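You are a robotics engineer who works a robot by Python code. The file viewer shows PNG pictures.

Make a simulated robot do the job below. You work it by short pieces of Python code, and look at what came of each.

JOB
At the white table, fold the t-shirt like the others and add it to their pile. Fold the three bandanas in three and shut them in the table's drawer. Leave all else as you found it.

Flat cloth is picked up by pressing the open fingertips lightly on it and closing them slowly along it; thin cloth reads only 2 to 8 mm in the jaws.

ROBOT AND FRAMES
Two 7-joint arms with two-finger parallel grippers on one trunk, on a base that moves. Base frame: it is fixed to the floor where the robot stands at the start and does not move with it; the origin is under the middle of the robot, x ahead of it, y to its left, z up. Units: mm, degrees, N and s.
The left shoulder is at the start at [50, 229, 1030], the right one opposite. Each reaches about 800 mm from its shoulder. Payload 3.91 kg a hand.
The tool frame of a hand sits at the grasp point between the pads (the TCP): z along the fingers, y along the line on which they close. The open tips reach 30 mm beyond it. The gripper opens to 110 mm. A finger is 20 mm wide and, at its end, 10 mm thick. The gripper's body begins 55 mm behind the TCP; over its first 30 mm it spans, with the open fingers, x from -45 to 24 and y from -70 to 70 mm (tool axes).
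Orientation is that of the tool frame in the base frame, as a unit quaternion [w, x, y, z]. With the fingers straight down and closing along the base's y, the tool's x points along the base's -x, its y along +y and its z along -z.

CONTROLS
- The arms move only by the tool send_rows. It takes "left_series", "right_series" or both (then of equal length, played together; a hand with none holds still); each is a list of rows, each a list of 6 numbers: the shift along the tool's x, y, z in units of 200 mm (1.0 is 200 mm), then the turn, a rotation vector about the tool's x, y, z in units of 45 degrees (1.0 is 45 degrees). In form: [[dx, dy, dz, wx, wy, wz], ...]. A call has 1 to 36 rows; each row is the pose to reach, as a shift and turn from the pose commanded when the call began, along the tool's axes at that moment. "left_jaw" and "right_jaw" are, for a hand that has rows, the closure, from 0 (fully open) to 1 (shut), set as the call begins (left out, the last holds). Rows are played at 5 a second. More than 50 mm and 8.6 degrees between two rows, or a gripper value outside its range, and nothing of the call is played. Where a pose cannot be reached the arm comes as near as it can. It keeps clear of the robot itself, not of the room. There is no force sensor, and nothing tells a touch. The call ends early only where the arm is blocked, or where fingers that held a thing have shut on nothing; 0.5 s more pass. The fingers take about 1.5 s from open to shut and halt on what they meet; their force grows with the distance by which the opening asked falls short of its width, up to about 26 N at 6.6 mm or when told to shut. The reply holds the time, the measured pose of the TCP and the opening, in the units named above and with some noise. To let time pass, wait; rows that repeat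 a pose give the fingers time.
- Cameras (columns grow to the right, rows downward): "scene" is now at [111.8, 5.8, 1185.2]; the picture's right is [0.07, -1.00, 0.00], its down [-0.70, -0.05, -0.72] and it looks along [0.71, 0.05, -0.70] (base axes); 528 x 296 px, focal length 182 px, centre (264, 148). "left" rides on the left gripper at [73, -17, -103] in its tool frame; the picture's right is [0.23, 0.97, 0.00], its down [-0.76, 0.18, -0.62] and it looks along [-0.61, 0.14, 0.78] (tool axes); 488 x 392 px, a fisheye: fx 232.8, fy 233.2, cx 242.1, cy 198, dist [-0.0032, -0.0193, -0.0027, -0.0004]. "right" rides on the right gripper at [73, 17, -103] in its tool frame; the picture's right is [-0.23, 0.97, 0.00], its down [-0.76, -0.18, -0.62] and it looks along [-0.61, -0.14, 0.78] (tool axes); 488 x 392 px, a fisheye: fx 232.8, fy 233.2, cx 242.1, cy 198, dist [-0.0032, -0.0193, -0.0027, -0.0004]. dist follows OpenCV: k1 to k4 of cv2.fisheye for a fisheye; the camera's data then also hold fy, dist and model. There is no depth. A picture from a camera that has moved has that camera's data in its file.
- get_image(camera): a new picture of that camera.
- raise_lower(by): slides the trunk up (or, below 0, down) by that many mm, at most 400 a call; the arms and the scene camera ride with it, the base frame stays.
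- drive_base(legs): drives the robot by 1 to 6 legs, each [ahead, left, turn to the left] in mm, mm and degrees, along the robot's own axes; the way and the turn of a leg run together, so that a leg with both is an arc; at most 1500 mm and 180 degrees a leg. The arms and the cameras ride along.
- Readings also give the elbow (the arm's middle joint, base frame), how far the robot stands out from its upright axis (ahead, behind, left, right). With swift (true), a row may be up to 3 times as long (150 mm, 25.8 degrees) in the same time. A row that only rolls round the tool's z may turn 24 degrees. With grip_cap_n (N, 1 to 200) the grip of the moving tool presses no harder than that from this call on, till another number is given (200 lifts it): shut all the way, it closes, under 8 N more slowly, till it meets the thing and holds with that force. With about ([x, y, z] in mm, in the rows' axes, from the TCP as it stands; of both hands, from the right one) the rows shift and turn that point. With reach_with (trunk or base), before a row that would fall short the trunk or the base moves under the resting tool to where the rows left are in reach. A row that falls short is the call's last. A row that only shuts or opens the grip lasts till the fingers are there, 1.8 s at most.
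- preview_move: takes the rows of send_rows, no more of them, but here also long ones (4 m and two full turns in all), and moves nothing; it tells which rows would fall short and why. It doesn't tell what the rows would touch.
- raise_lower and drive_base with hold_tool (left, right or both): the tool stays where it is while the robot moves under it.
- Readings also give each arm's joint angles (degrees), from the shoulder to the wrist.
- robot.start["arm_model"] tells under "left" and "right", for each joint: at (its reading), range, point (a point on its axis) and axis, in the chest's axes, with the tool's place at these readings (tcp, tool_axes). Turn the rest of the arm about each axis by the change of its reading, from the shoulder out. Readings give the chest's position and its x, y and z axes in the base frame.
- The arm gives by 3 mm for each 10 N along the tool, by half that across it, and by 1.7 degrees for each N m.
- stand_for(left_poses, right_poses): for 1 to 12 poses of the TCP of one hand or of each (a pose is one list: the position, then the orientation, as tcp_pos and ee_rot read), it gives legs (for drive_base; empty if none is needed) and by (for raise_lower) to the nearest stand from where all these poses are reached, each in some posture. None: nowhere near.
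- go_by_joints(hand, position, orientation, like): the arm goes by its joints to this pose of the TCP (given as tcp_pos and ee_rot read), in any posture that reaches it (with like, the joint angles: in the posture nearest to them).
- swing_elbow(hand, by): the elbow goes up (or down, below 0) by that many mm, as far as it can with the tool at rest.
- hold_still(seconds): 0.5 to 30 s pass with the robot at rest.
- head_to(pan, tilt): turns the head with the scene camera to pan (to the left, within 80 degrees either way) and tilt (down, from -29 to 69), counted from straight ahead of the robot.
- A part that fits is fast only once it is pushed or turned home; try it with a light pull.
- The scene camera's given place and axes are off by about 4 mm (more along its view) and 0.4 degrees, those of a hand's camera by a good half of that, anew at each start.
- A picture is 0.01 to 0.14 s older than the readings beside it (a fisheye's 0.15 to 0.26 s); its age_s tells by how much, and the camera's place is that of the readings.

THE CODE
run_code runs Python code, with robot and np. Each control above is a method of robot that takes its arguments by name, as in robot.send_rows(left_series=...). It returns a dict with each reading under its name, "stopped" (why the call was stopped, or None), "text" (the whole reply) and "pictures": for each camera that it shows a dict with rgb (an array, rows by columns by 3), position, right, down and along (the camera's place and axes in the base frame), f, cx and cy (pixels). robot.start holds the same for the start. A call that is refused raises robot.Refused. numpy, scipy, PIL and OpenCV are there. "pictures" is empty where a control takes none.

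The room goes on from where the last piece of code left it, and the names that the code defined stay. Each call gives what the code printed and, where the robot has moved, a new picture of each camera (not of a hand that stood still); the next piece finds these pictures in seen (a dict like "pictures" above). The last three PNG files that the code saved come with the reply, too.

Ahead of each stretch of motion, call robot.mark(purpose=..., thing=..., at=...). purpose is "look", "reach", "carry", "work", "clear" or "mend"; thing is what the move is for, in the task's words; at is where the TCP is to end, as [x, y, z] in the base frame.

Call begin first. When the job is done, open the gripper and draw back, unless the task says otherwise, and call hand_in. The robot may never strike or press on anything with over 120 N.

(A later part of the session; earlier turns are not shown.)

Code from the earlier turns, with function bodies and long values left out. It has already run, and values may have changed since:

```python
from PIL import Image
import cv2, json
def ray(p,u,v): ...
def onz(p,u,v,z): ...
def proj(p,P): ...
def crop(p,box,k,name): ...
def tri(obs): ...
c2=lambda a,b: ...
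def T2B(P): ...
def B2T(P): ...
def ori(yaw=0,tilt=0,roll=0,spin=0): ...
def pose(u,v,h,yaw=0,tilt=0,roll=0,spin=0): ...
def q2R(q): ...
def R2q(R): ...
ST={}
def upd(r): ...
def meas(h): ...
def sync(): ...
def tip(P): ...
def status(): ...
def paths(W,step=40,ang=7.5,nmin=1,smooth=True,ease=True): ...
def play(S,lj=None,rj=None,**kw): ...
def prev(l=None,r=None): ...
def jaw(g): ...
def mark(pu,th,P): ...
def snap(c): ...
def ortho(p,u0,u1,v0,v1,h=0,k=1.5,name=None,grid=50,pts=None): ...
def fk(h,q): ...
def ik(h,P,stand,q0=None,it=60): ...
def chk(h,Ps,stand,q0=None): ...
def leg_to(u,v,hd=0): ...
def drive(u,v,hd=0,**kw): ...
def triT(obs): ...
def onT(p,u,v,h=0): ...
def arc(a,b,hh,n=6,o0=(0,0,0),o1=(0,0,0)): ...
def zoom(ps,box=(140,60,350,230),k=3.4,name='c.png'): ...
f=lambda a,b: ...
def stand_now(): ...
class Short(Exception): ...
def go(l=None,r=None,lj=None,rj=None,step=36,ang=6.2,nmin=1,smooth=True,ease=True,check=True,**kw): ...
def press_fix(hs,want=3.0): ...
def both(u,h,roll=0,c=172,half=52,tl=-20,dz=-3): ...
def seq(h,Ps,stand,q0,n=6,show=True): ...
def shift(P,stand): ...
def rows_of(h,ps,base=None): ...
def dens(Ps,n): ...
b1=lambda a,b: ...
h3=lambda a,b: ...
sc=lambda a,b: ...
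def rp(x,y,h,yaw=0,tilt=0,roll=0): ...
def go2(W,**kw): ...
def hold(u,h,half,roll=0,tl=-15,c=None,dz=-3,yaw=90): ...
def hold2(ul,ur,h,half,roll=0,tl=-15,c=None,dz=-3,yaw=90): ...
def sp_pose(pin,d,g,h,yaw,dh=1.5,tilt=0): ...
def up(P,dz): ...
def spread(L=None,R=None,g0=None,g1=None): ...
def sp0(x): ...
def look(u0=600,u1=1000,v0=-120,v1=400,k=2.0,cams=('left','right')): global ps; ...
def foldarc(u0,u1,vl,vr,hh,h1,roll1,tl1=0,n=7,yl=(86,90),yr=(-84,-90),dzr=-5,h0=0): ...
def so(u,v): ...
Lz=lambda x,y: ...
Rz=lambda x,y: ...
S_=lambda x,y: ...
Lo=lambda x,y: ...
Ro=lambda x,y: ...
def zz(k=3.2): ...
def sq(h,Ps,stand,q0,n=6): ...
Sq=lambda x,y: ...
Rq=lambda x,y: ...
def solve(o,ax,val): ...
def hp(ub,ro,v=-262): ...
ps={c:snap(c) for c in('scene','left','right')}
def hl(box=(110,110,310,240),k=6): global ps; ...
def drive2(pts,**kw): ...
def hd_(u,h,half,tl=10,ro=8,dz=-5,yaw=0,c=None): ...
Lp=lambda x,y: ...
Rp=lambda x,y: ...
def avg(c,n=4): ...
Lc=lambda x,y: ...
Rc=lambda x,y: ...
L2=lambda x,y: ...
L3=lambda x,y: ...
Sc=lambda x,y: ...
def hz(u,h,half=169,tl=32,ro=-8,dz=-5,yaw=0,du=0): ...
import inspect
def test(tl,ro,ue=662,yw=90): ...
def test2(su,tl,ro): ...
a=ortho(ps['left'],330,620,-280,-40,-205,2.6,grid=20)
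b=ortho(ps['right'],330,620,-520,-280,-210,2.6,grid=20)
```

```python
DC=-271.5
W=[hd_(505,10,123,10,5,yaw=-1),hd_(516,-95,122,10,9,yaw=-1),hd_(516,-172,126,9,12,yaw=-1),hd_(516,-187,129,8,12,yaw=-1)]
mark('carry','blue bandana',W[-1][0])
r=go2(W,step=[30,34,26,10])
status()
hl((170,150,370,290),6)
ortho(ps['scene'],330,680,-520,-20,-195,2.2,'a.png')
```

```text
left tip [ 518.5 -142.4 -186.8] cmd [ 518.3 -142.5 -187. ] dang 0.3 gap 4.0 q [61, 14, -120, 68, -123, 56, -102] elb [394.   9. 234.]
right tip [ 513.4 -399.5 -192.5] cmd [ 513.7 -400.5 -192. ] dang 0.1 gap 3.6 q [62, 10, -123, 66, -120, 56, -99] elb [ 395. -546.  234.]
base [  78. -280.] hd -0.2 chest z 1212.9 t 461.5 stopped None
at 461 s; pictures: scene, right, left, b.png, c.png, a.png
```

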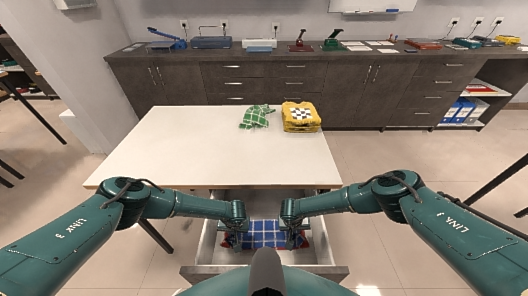

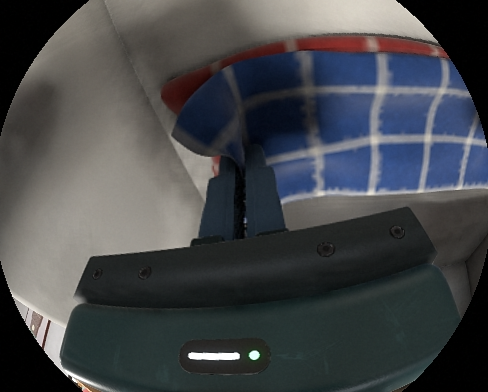

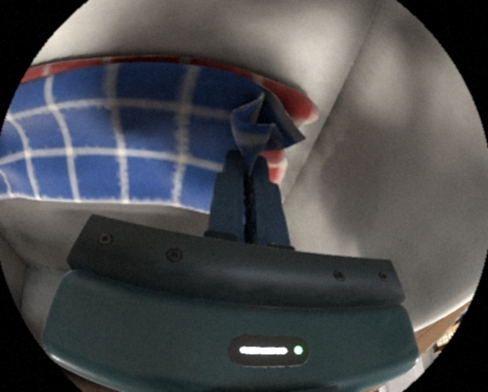

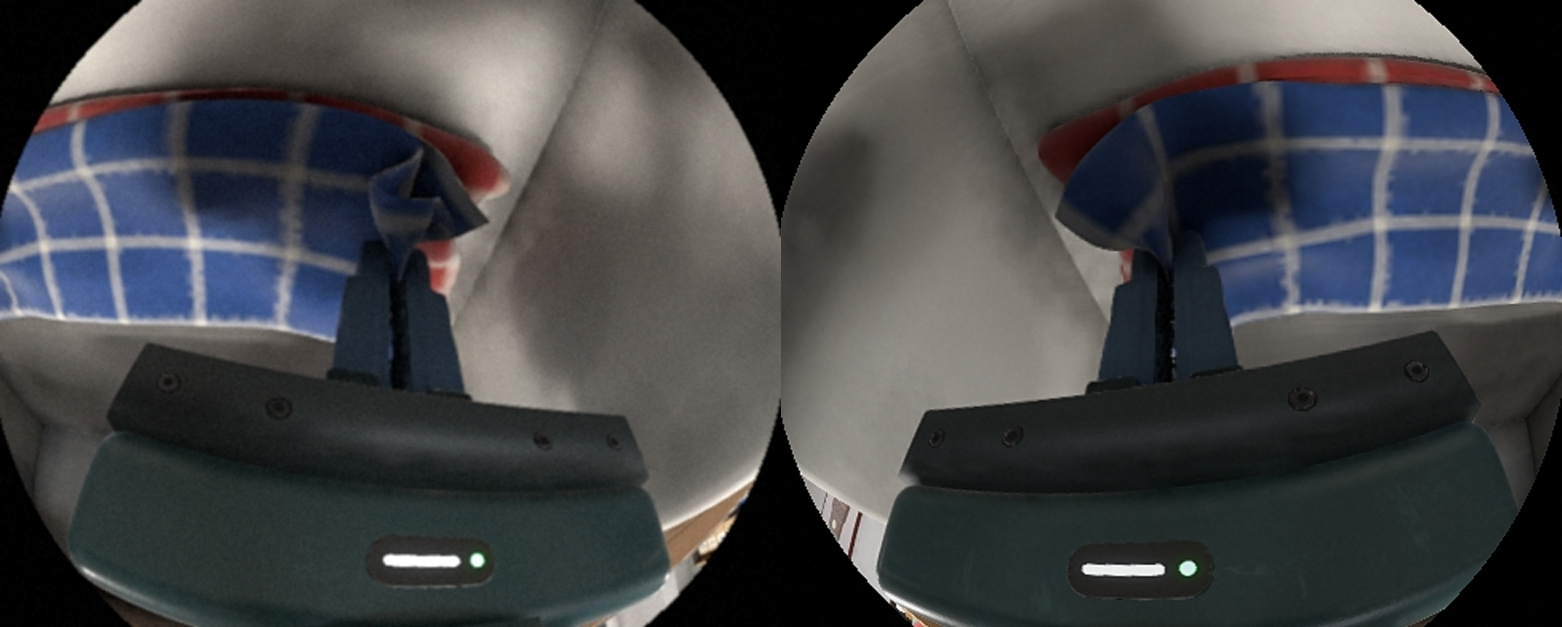

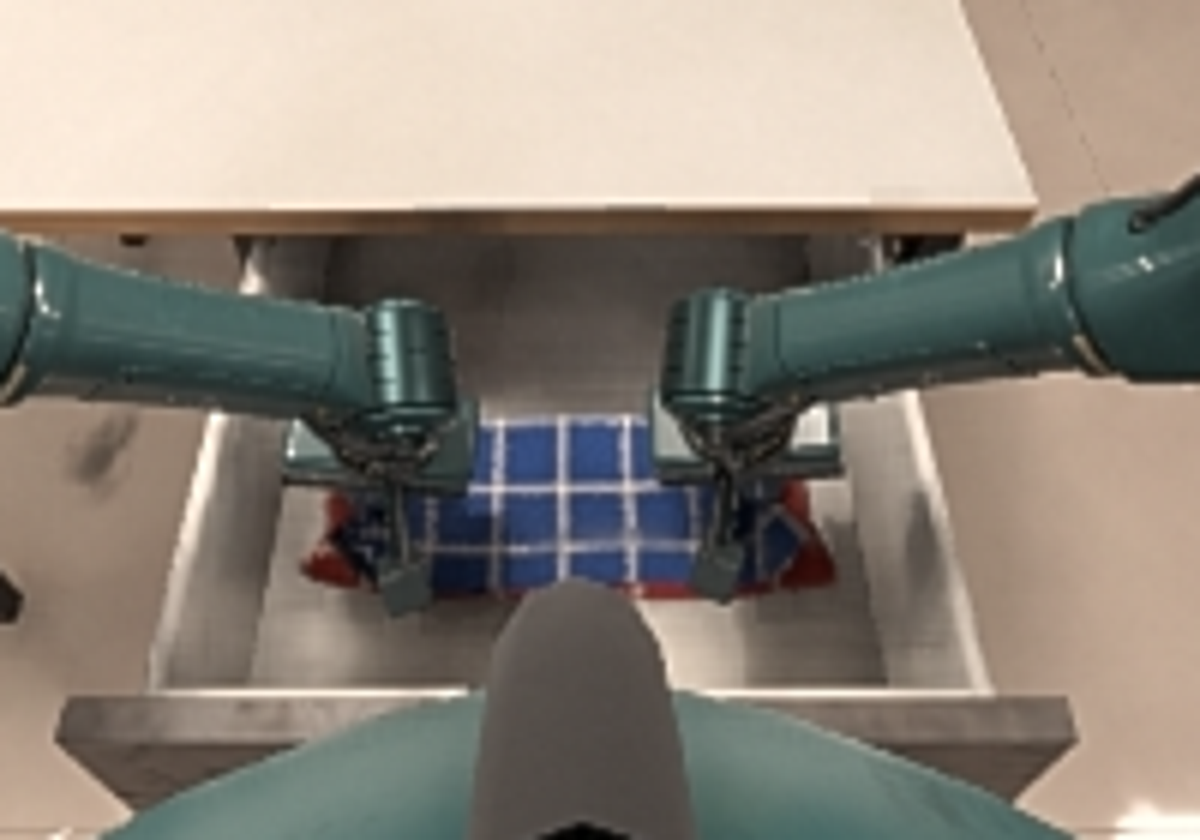

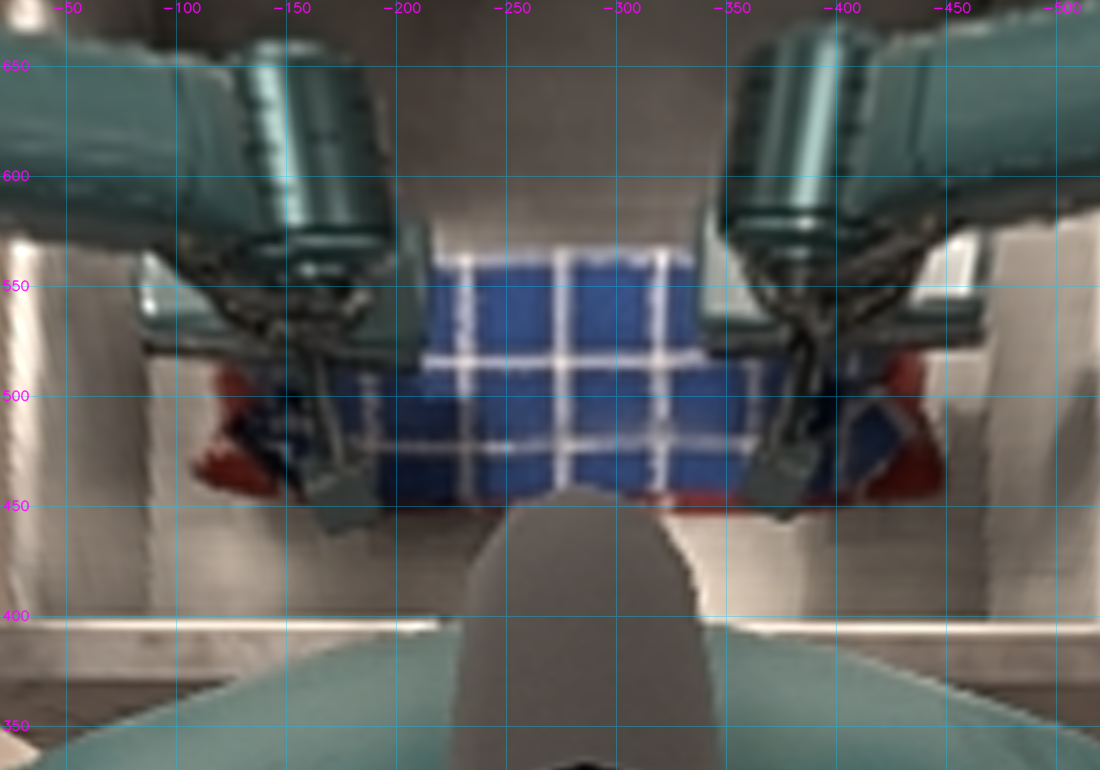

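```python
W=[hd_(516,-189,132,8,12,yaw=-1),hd_(516,-188,138,8,12,yaw=-1),hd_(516,-180,139,8,12,yaw=-1),hd_(514,-140,130,9,10,yaw=-1),hd_(505,40,135,14,4)]
mark('clear','blue bandana',W[-1][0])
r=go2(W,lj=jaw(42),rj=jaw(42),step=[3,3.5,8,25,40])
status()
hl((170,150,370,290),6)
ortho(ps['scene'],330,680,-520,-20,-197,2.2,'a.png')
```

```text
left tip [ 504.6 -136.2   40.5] cmd [ 505.  -136.5   40. ] dang 0.3 gap 42.0 q [88, 36, -114, 114, -118, 70, -93] elb [393. 119. 372.]
right tip [ 504.8 -405.5   35.3] cmd [ 505.  -406.5   35. ] dang 0.1 gap 41.6 q [89, 32, -117, 113, -117, 69, -90] elb [ 400. -658.  376.]
base [  78. -280.] hd -0.2 chest z 1213.1 t 464.3 stopped None
at 464 s; pictures: scene, right, left, b.png, c.png, a.png
```

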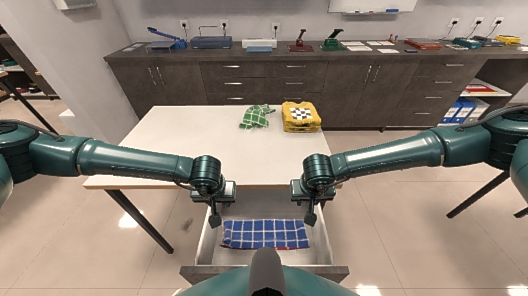

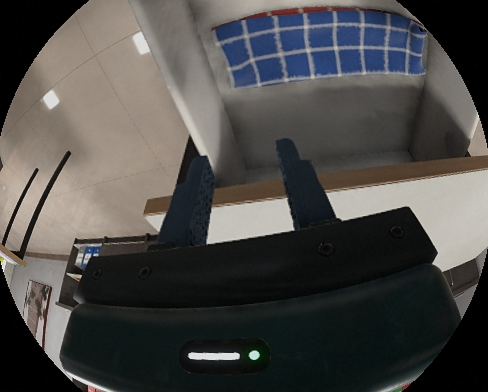

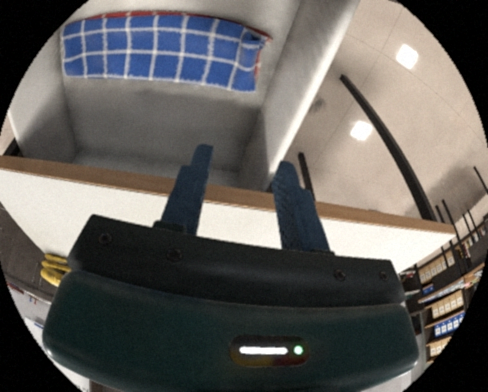

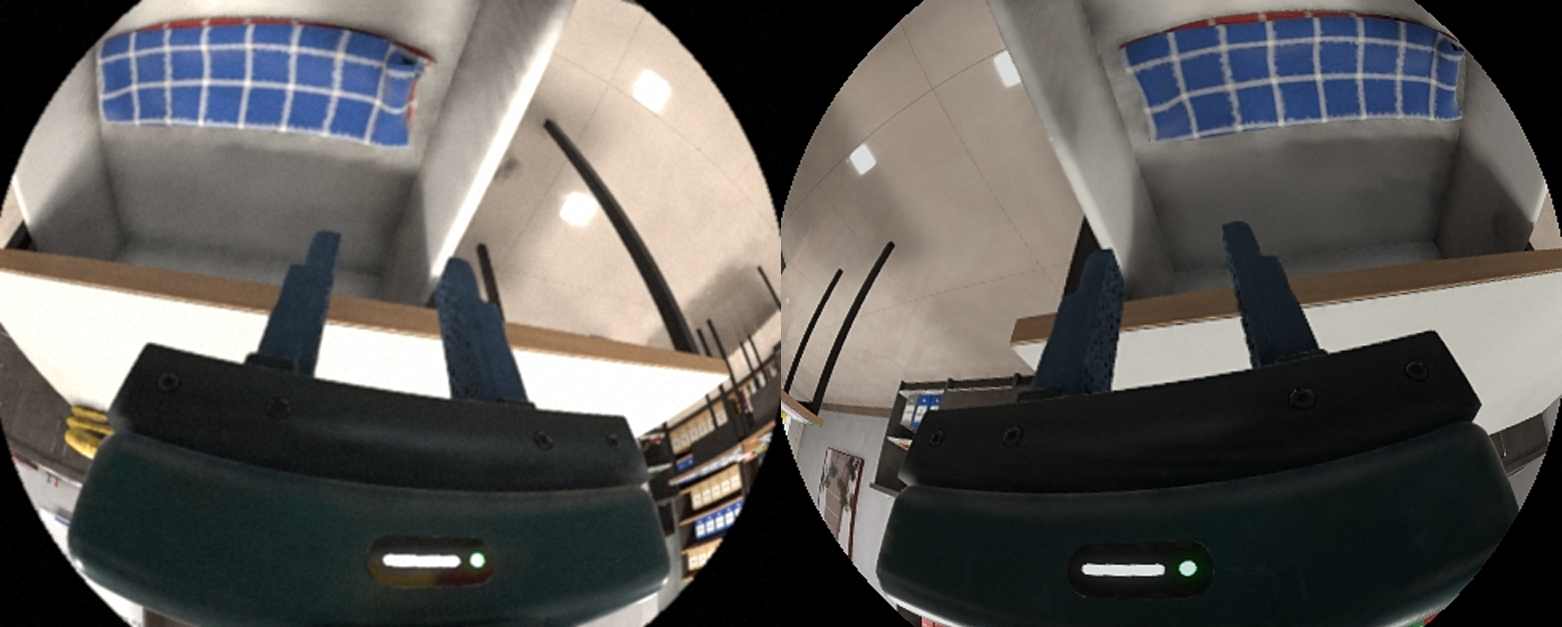

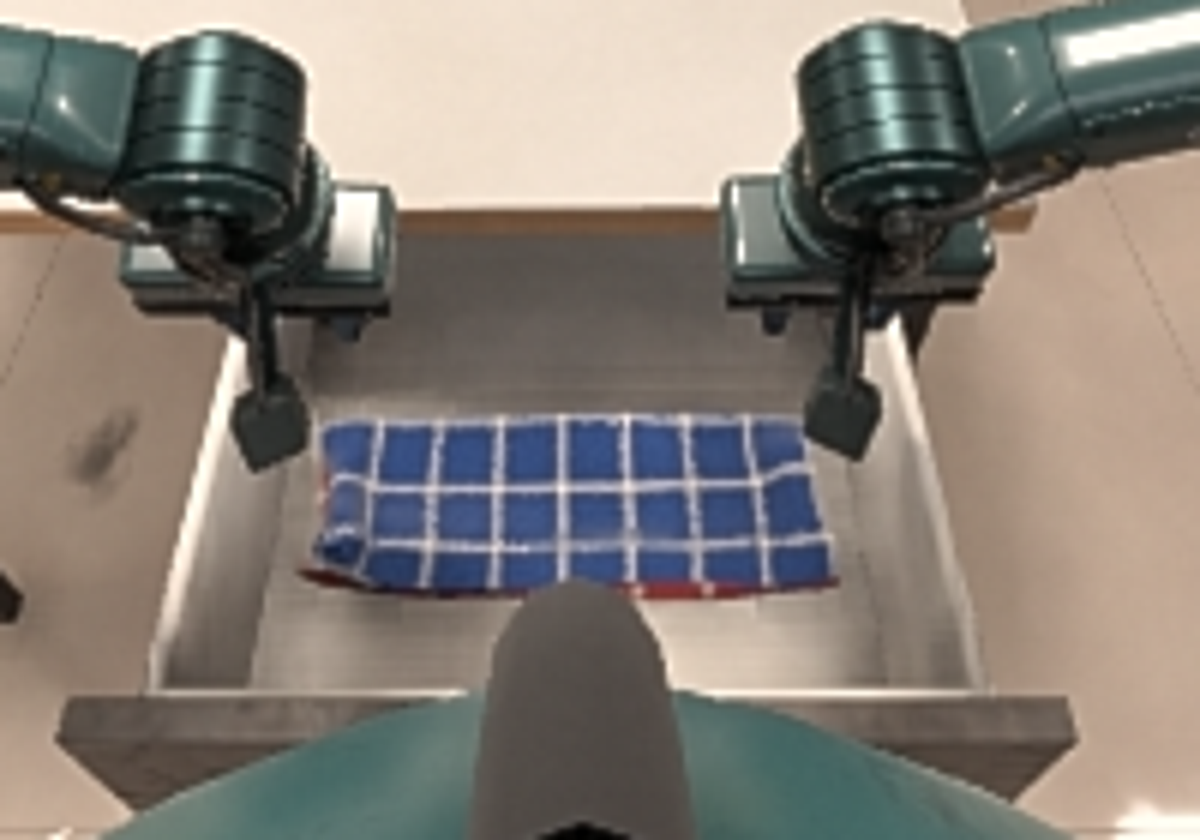

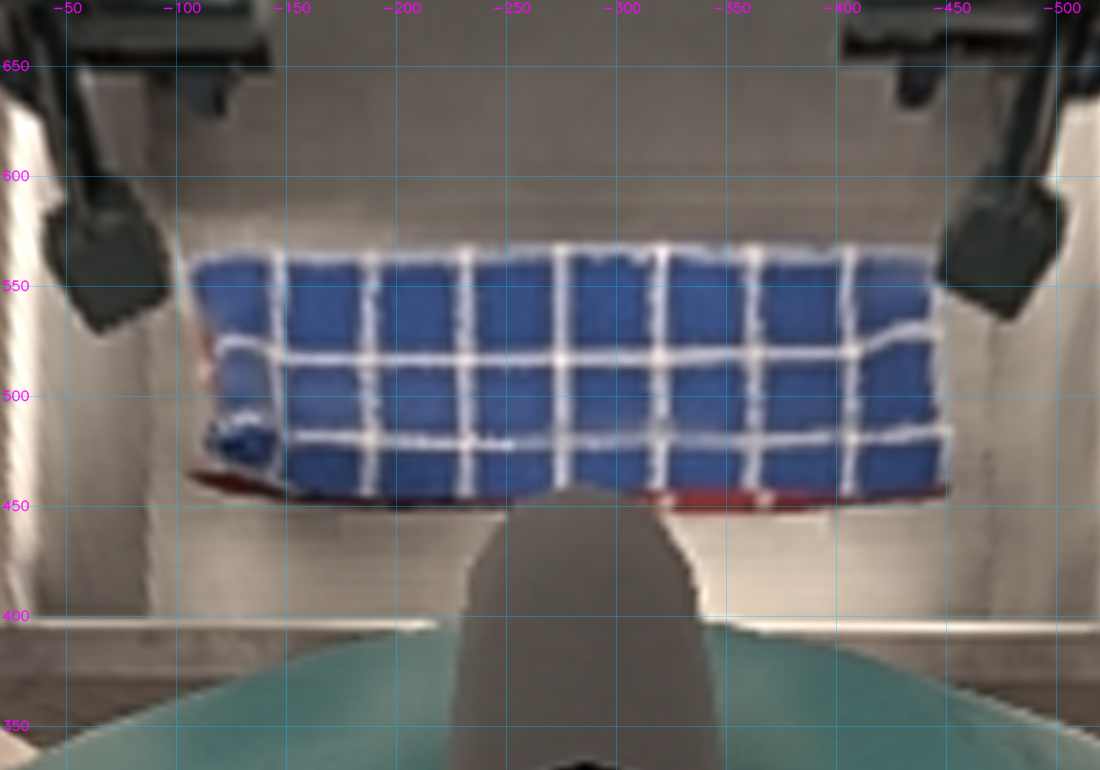

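```python
pG0=avg('scene',8) if len(inspect.signature(avg).parameters)>1 else avg('scene')
crop(pG0,(225,95,295,140),14,'a.png')
crop(ps['left'],(200,5,300,110),9,'b.png')
ortho(pG0,880,1250,-420,-60,8,2.6,'c.png')
```

```text
at 464 s; pictures: a.png, b.png, c.png
```

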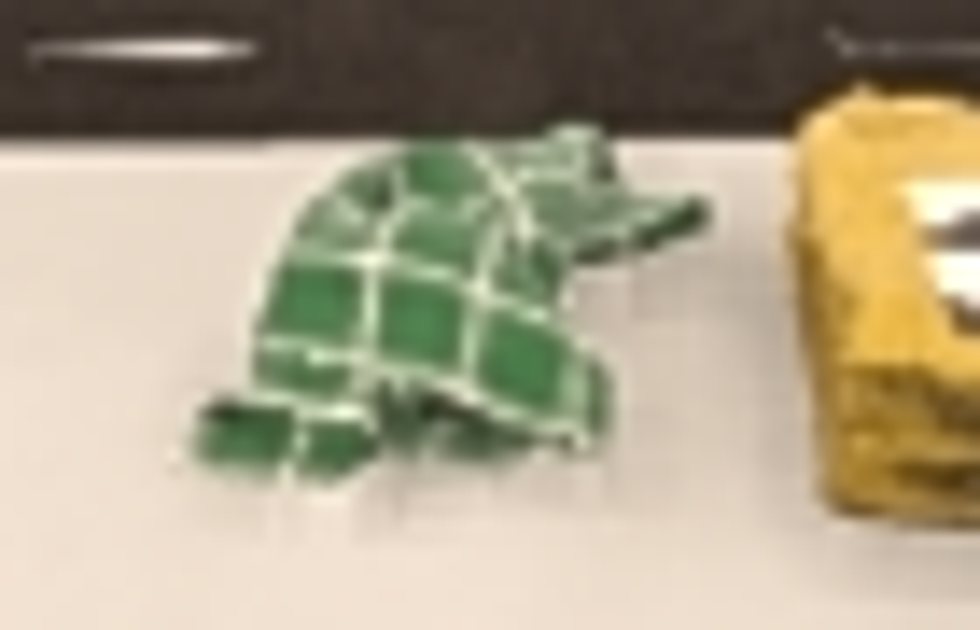

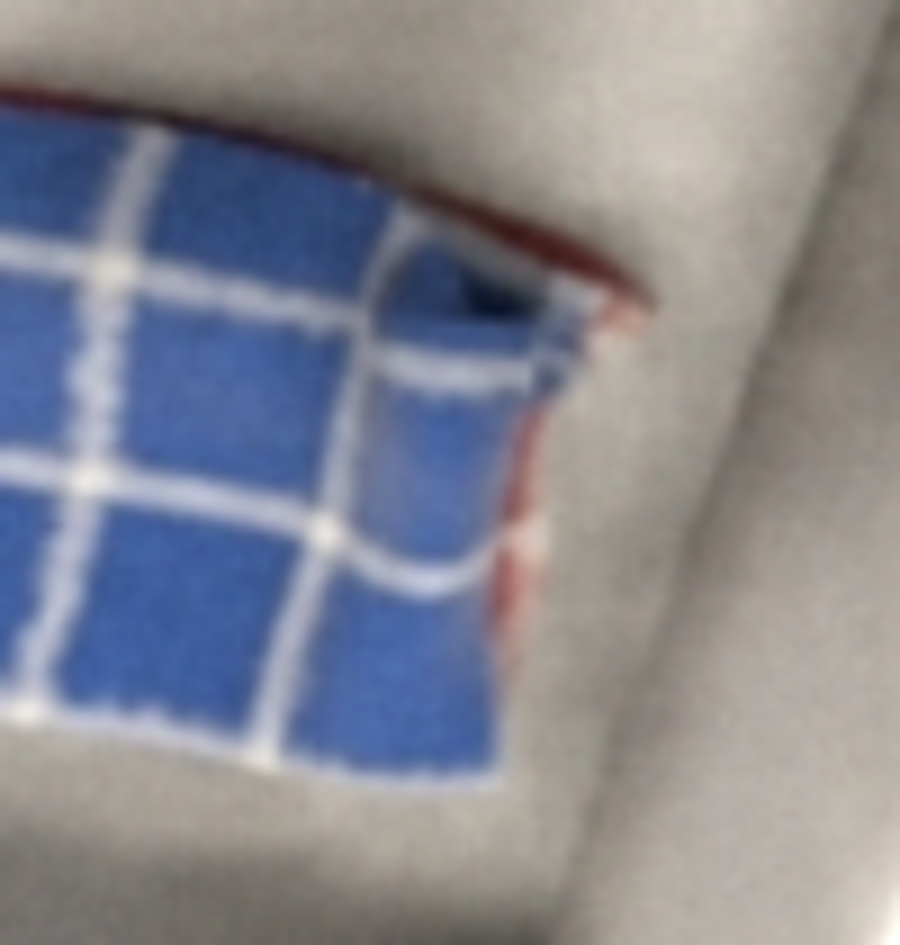

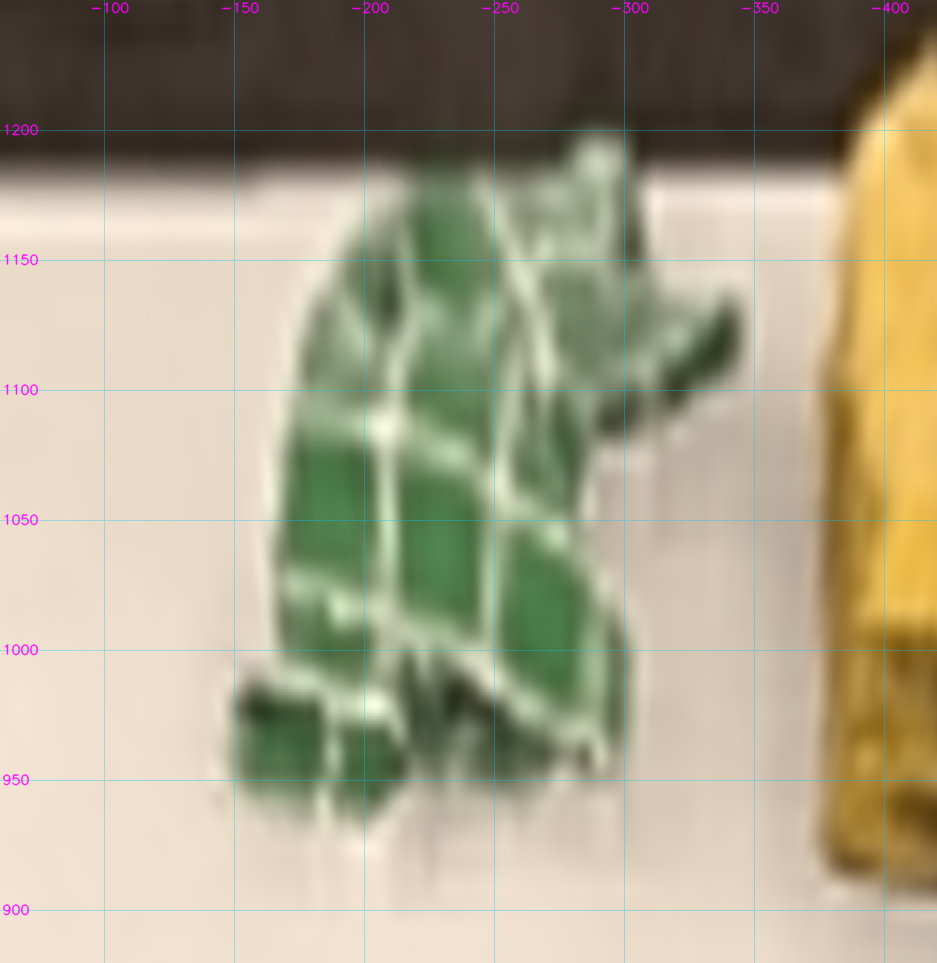

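```python
mark('reach','green bandana',pose(900,-220,110,-25,25))
r=drive2([(80,182,0),(365,180,0)])
status()
pG1=avg('scene',6)
crop(pG1,(310,105,400,170),11,'a.png')
ortho(pG1,880,1250,-420,-60,8,2.6,'c.png')
ortho(pG1,560,1250,-600,450,0,1.0,'b.png')
```

```text
left tip [788.4 329.5  39.8] cmd [788.4 329.5  39.8] dang 0.0 gap 42.0 q [88, 36, -114, 114, -118, 70, -92] elb [674. 584. 371.]
right tip [789.4  59.5  35. ] cmd [789.4  59.5  35. ] dang 0.0 gap 41.6 q [89, 32, -117, 113, -117, 69, -90] elb [ 686. -192.  376.]
base [361. 187.] hd 0.0 chest z 1213.0 t 470.8 stopped None
at 471 s; pictures: scene, right, left, a.png, c.png, b.png
```

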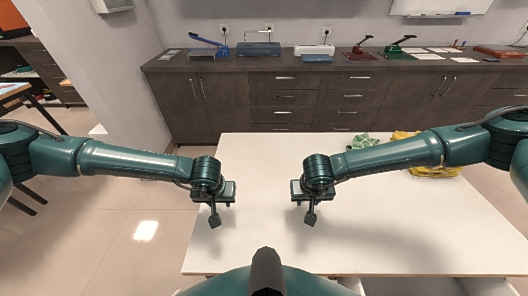

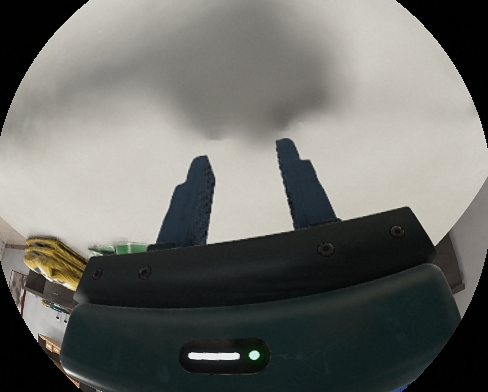

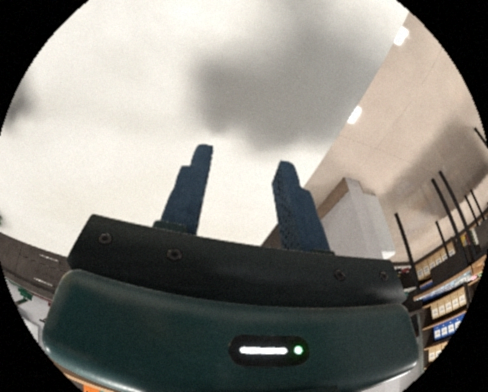

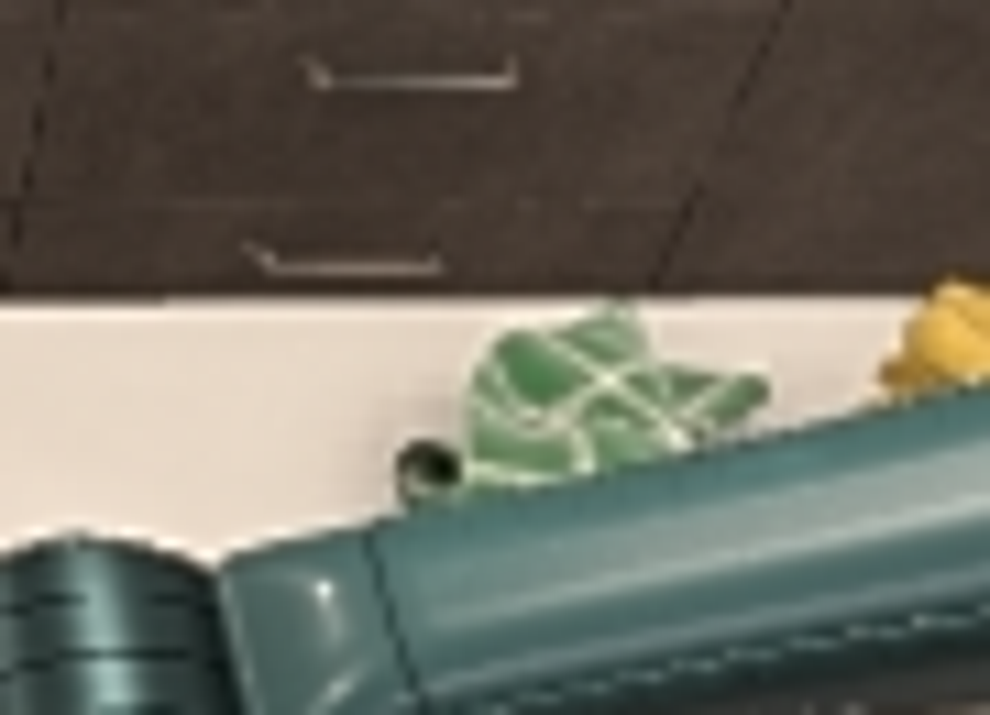

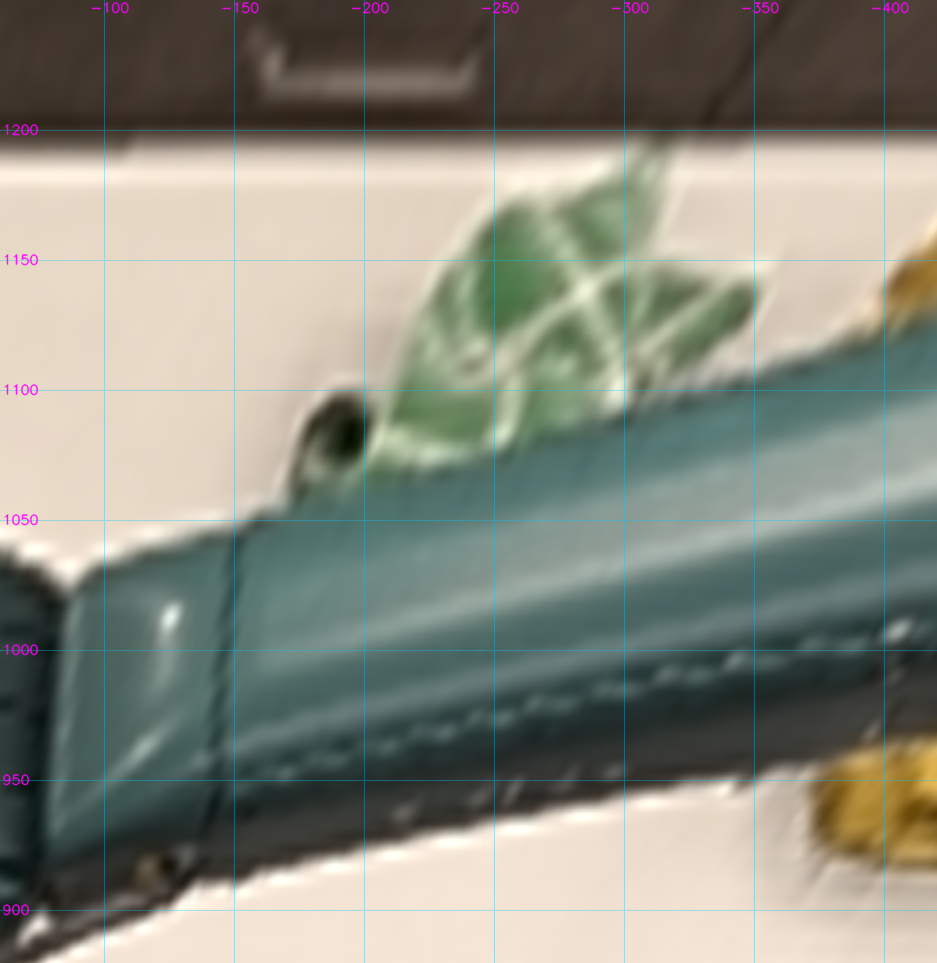

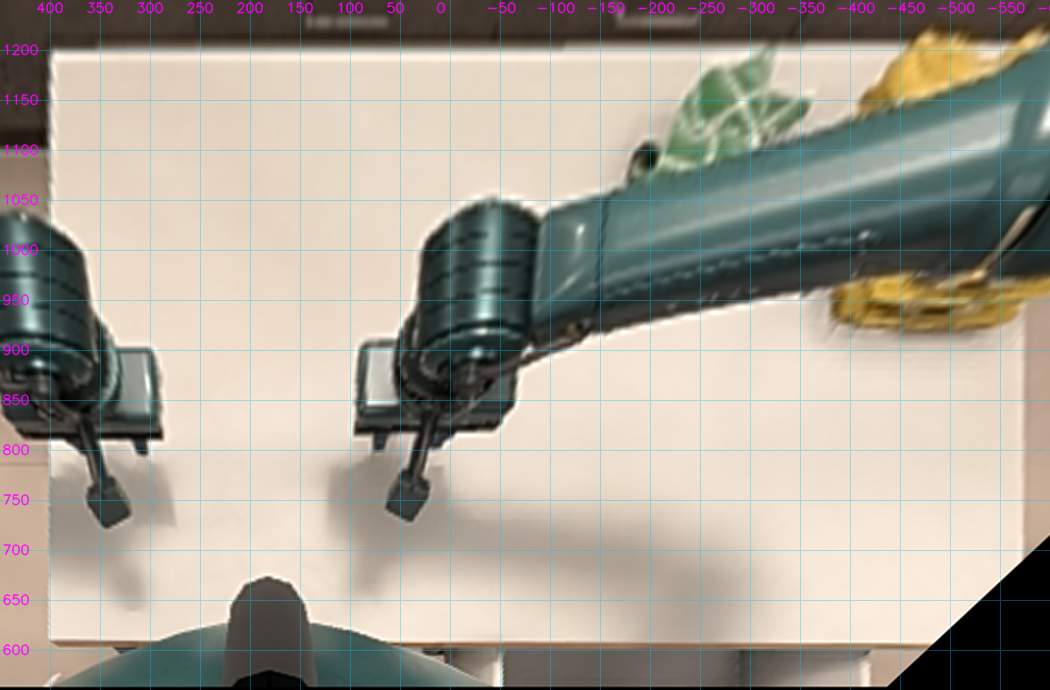

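```python
mark('reach','green bandana',pose(1005,-225,105,-18,30))
r=go(r=[pose(860,-20,85,-14,22,0),pose(950,-125,112,-28,31,0)],rj=jaw(44))
pA=avg('right',3)
r=go(r=[pose(1010,-235,105,-16,31,0)])
pB=avg('right',3)
status()
Image.fromarray(cv2.resize(pA['rgb'][0:260,40:440],None,fx=3.4,fy=3.4,interpolation=cv2.INTER_CUBIC)).save('a.png')
Image.fromarray(cv2.resize(pB['rgb'][0:260,40:440],None,fx=3.4,fy=3.4,interpolation=cv2.INTER_CUBIC)).save('b.png')
```

```text
left tip [788.7 329.5  40. ] cmd [788.4 329.5  39.8] dang 0.1 gap 42.0 q [88, 36, -114, 114, -118, 70, -92] elb [675. 584. 372.]
right tip [1009.4 -235.8  105.5] cmd [1010. -235.  105.] dang 0.0 gap 44.6 q [92, 51, -112, 70, -105, 47, -134] elb [ 623. -272.  388.]
base [362. 187.] hd 0.0 chest z 1213.7 t 474.2 stopped None
at 474 s; pictures: scene, right, a.png, b.png
```

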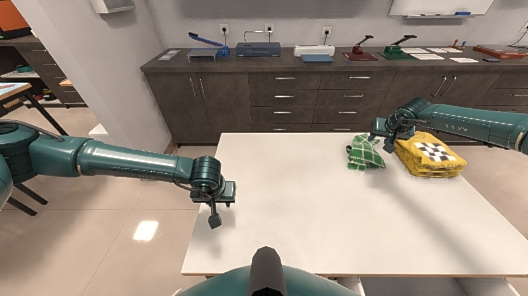

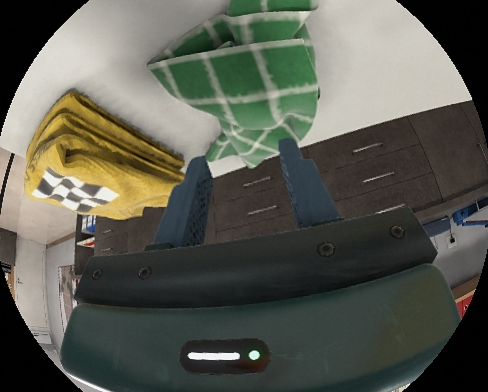

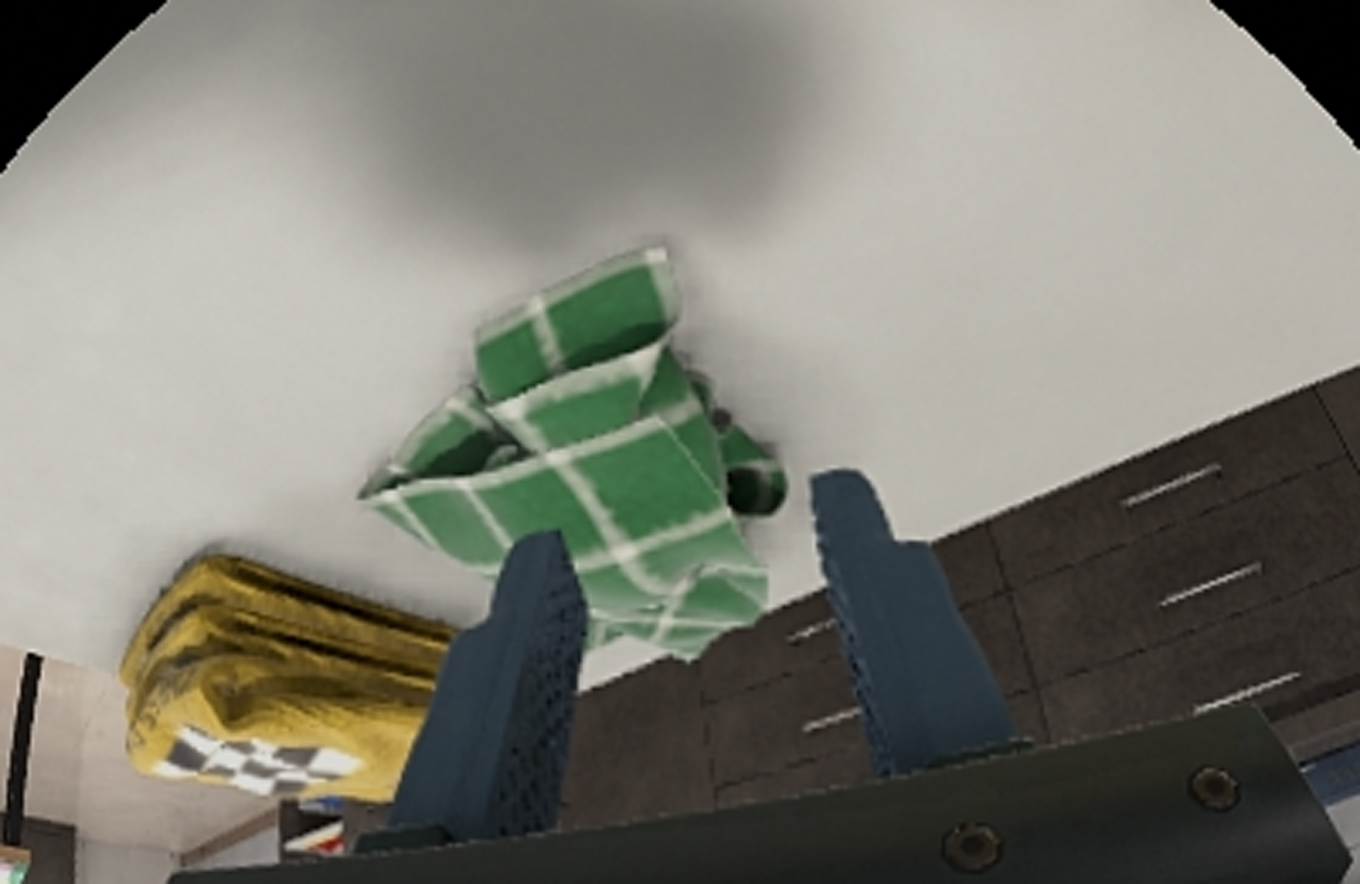

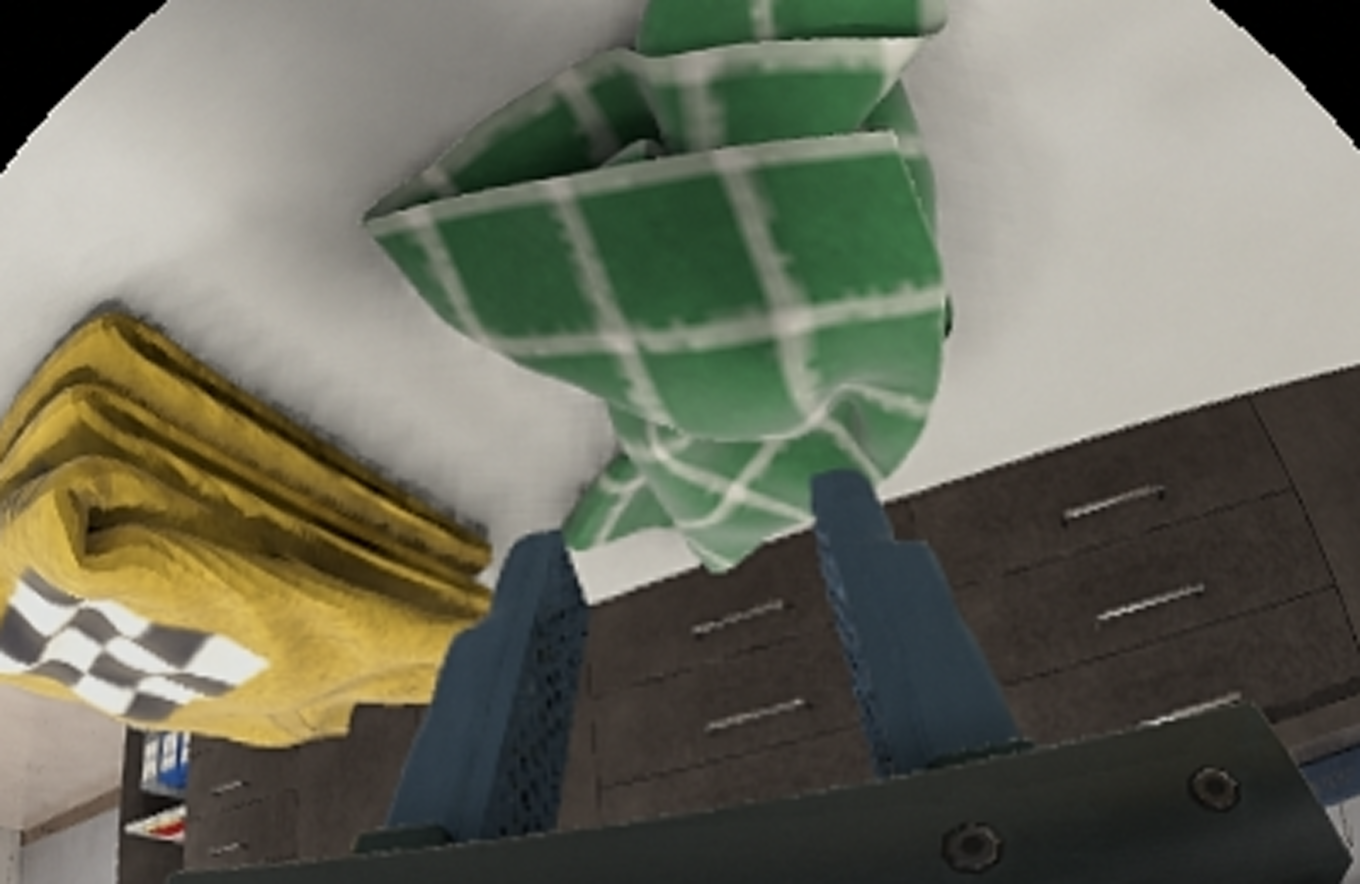

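```python
def px(x,y): return (40+x/3.4-0.35,y/3.4-0.35)
pts={'c1':((660,415),(893,132)),'s1':((553,457),(735,160)),'s2':((463,484),(560,187)),'x11':((622,548),(785,322)),'foldR':((360,497),(365,218)),'e7':((667,343),(918,42)),'e6':((510,408),(700,66)),'e5':((458,402),(570,80)),'r1':((733,515),(945,295))}
for k,(a,b) in pts.items():
    try: print(k,triT([(pA,*px(*a)),(pB,*px(*b))]))
    except Exception as e: print(k,e)
print('c0',onT(pA,*px(662,246),-4),'flap',onT(pA,*px(478,333),-4),onT(pA,*px(682,300),0))
pG2=avg('scene',6)
crop(pG2,(335,125,400,180),15,'a.png')
Image.fromarray(np.hstack([cv2.resize(pA['rgb'][60:170,180:290],None,fx=7,fy=7,interpolation=cv2.INTER_CUBIC),cv2.resize(pB['rgb'][0:110,230:340],None,fx=7,fy=7,interpolation=cv2.INTER_CUBIC)])).save('b.png')
```

```text
c1 (array([1000.1, -166.6,   22.8]), [1.4, 1.4])
s1 (array([ 988. , -202.6,   25.9]), [0.2, 0.2])
s2 (array([ 978.1, -241. ,   19. ]), [1.1, 1.1])
x11 (array([1026.7, -209.7,   43.2]), [0.7, 0.7])
foldR (array([ 962.3, -292.1,    2.4]), [1.2, 1.2])
e7 (array([ 985.9, -150.7,   10.5]), [2.2, 2.2])
e6 (array([ 965.5, -198.6,   18.9]), [0.5, 0.5])
e5 (array([ 964.6, -228.8,   -4.9]), [1.7, 1.7])
r1 (array([1039.4, -170.1,   42.5]), [1.8, 1.8])
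c0 [ 967.2 -132.5   -4. ] flap [ 950.  -196.5   -4. ] [ 985.7 -140.8    0. ]
at 474 s; pictures: a.png, b.png
```

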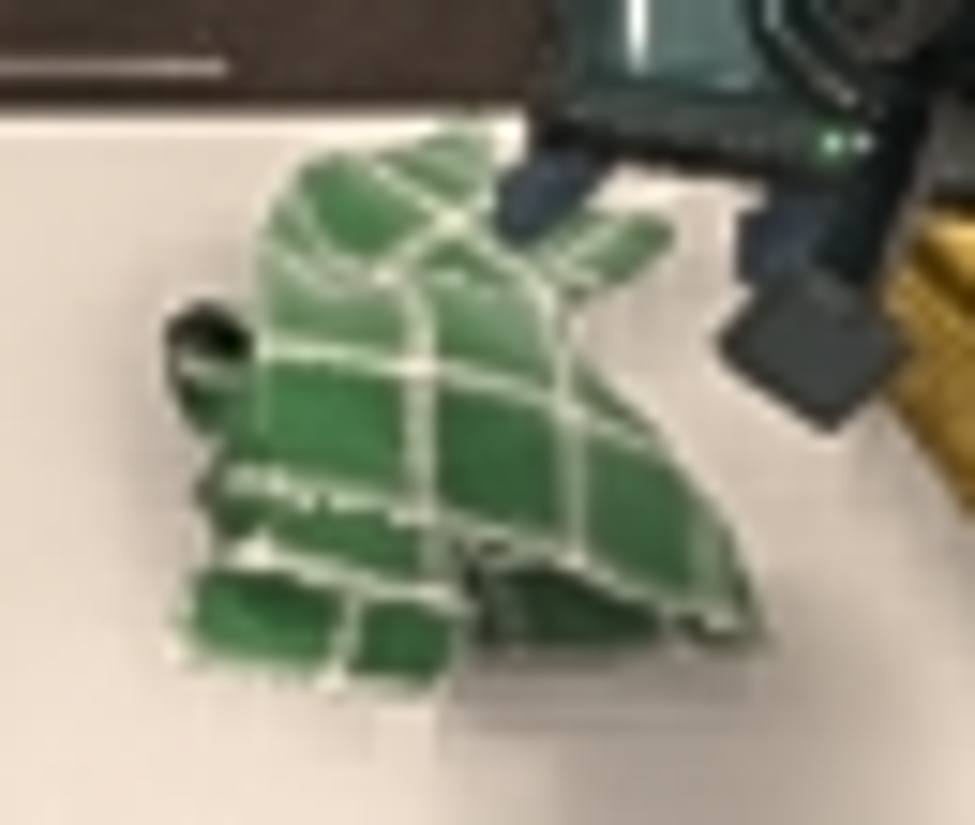

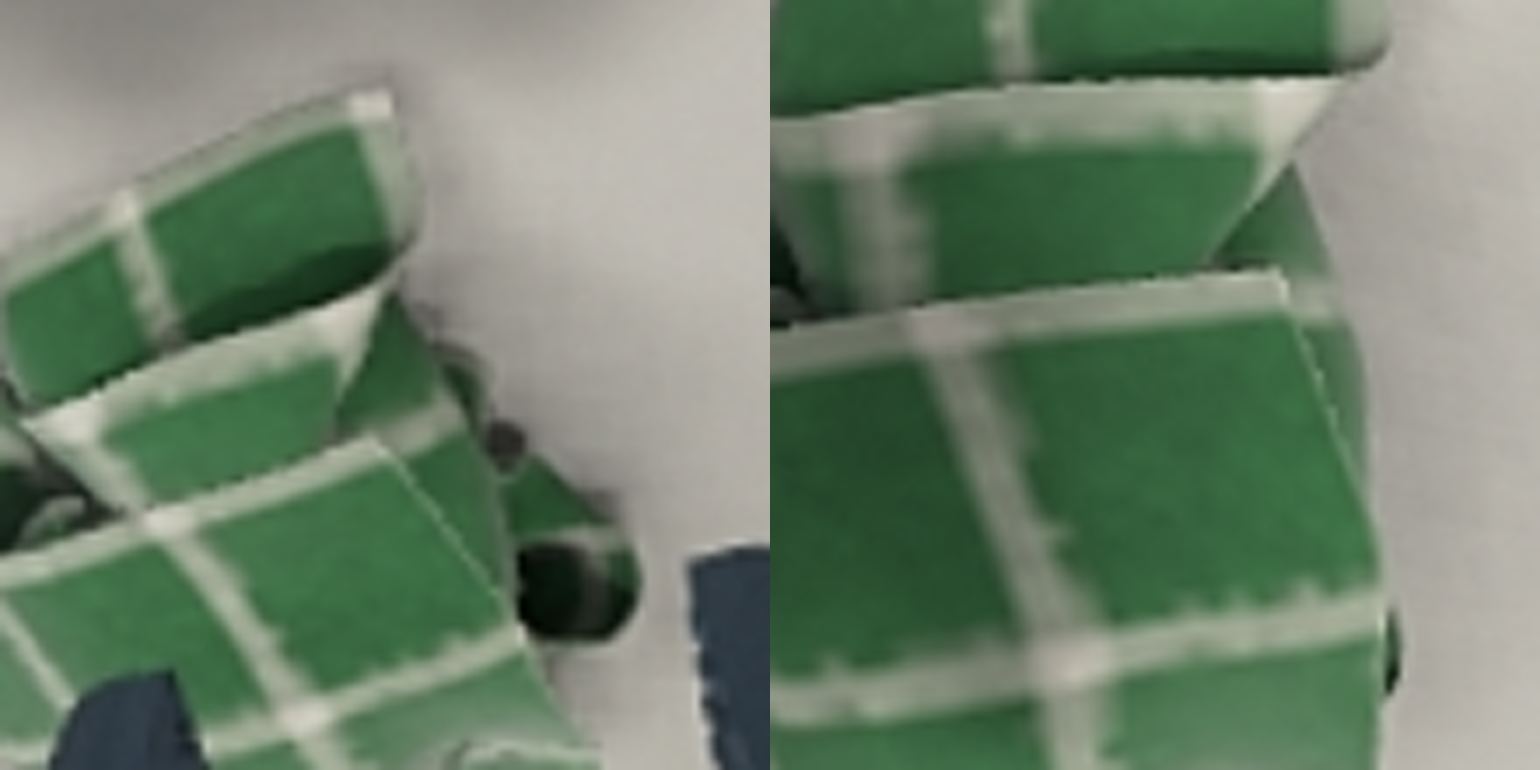

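```python
qL=ST['left_joint angles'];qR=ST['right_joint angles']
for st in [stand_now(),(400,175,0,1213),(400,175,0,1150),(400,180,-15,1213)]:
    for tl in (30,40,50):
        W=[pose(860,150,70,-25,25),pose(950,-90,60,-55,tl),pose(972,-143,0,-60,tl)]
        e,q,w=sq('left',W,st,qL)[-1]
        print(np.round(st),tl,round(e,1),np.round(q).astype(int).tolist())
for yw in (0,30,45,60):
    for tl in (15,30):
        e,q,w=sq('right',[pose(1005,-180,60,yw,tl),pose(1005,-180,15,yw,tl)],stand_now(),qR)[-1]
        print('R',yw,tl,round(e,1),np.round(q).astype(int).tolist())
```

```text
[ 362.  187.    0. 1214.] 30 111.3 [65, -20, -92, 36, -120, 33, -169]
[ 362.  187.    0. 1214.] 40 94.0 [63, -20, -93, 35, -122, 25, -169]
[ 362.  187.    0. 1214.] 50 80.9 [65, -20, -104, 33, -112, 13, -169]
[ 400  175    0 1213] 30 83.9 [68, -20, -101, 39, -110, 33, -169]
[ 400  175    0 1213] 40 64.7 [62, -20, -92, 37, -122, 28, -169]
[ 400  175    0 1213] 50 50.7 [59, -20, -92, 35, -126, 19, -169]
[ 400  175    0 1150] 30 73.1 [70, -20, -88, 41, -117, 43, -169]
[ 400  175    0 1150] 40 51.2 [69, -20, -91, 41, -117, 34, -169]
[ 400  175    0 1150] 50 34.4 [66, -20, -91, 39, -120, 25, -169]
[ 400  180  -15 1213] 30 27.1 [75, -19, -120, 27, -84, 33, -169]
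[ 400  180  -15 1213] 40 10.0 [72, -16, -116, 30, -90, 24, -169]
[ 400  180  -15 1213] 50 0.4 [74, -15, -129, 34, -87, 8, -160]
R 0 15 0.1 [80, 36, -107, 46, -83, 53, -169]
R 0 30 0.1 [81, 45, -112, 65, -101, 34, -149]
R 30 15 76.1 [96, 41, -135, 65, -87, 35, -169]
R 30 30 55.4 [96, 45, -140, 70, -88, 15, -169]
R 45 15 149.8 [105, 33, -144, 72, -84, 17, -169]
R 45 30 78.5 [96, 43, -144, 74, -98, 7, -169]
R 60 15 113.3 [97, 40, -144, 75, -110, 19, -169]
R 60 30 114.4 [65, 23, -144, 5, -161, -74, -99]
at 474 s; pictures: none, as the robot has not moved
```

```python
mark('reach','green bandana',pose(972,-143,-4,-62,14))
r=go(r=[pose(985,-185,80,-42,22,0),pose(968,-136,30,-62,14,0)],rj=jaw(44),ang=7.5)
pC=avg('right',3)
status()
ortho(pC,910,1060,-230,-70,-3,6,'a.png',grid=10)
Image.fromarray(cv2.resize(pC['rgb'][0:260,40:440],None,fx=3.4,fy=3.4,interpolation=cv2.INTER_CUBIC)).save('b.png')
```

```text
left tip [788.8 329.4  40. ] cmd [788.4 329.5  39.8] dang 0.1 gap 42.0 q [88, 36, -114, 114, -118, 70, -92] elb [675. 584. 372.]
right tip [ 968.2 -136.4   30.2] cmd [ 968. -136.   30.] dang 0.2 gap 44.6 q [84, 32, -111, 59, -97, 67, -86] elb [ 684. -192.  357.]
base [362. 187.] hd 0.0 chest z 1214.4 t 476.2 stopped None
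at 476 s; pictures: scene, right, a.png, b.png
```

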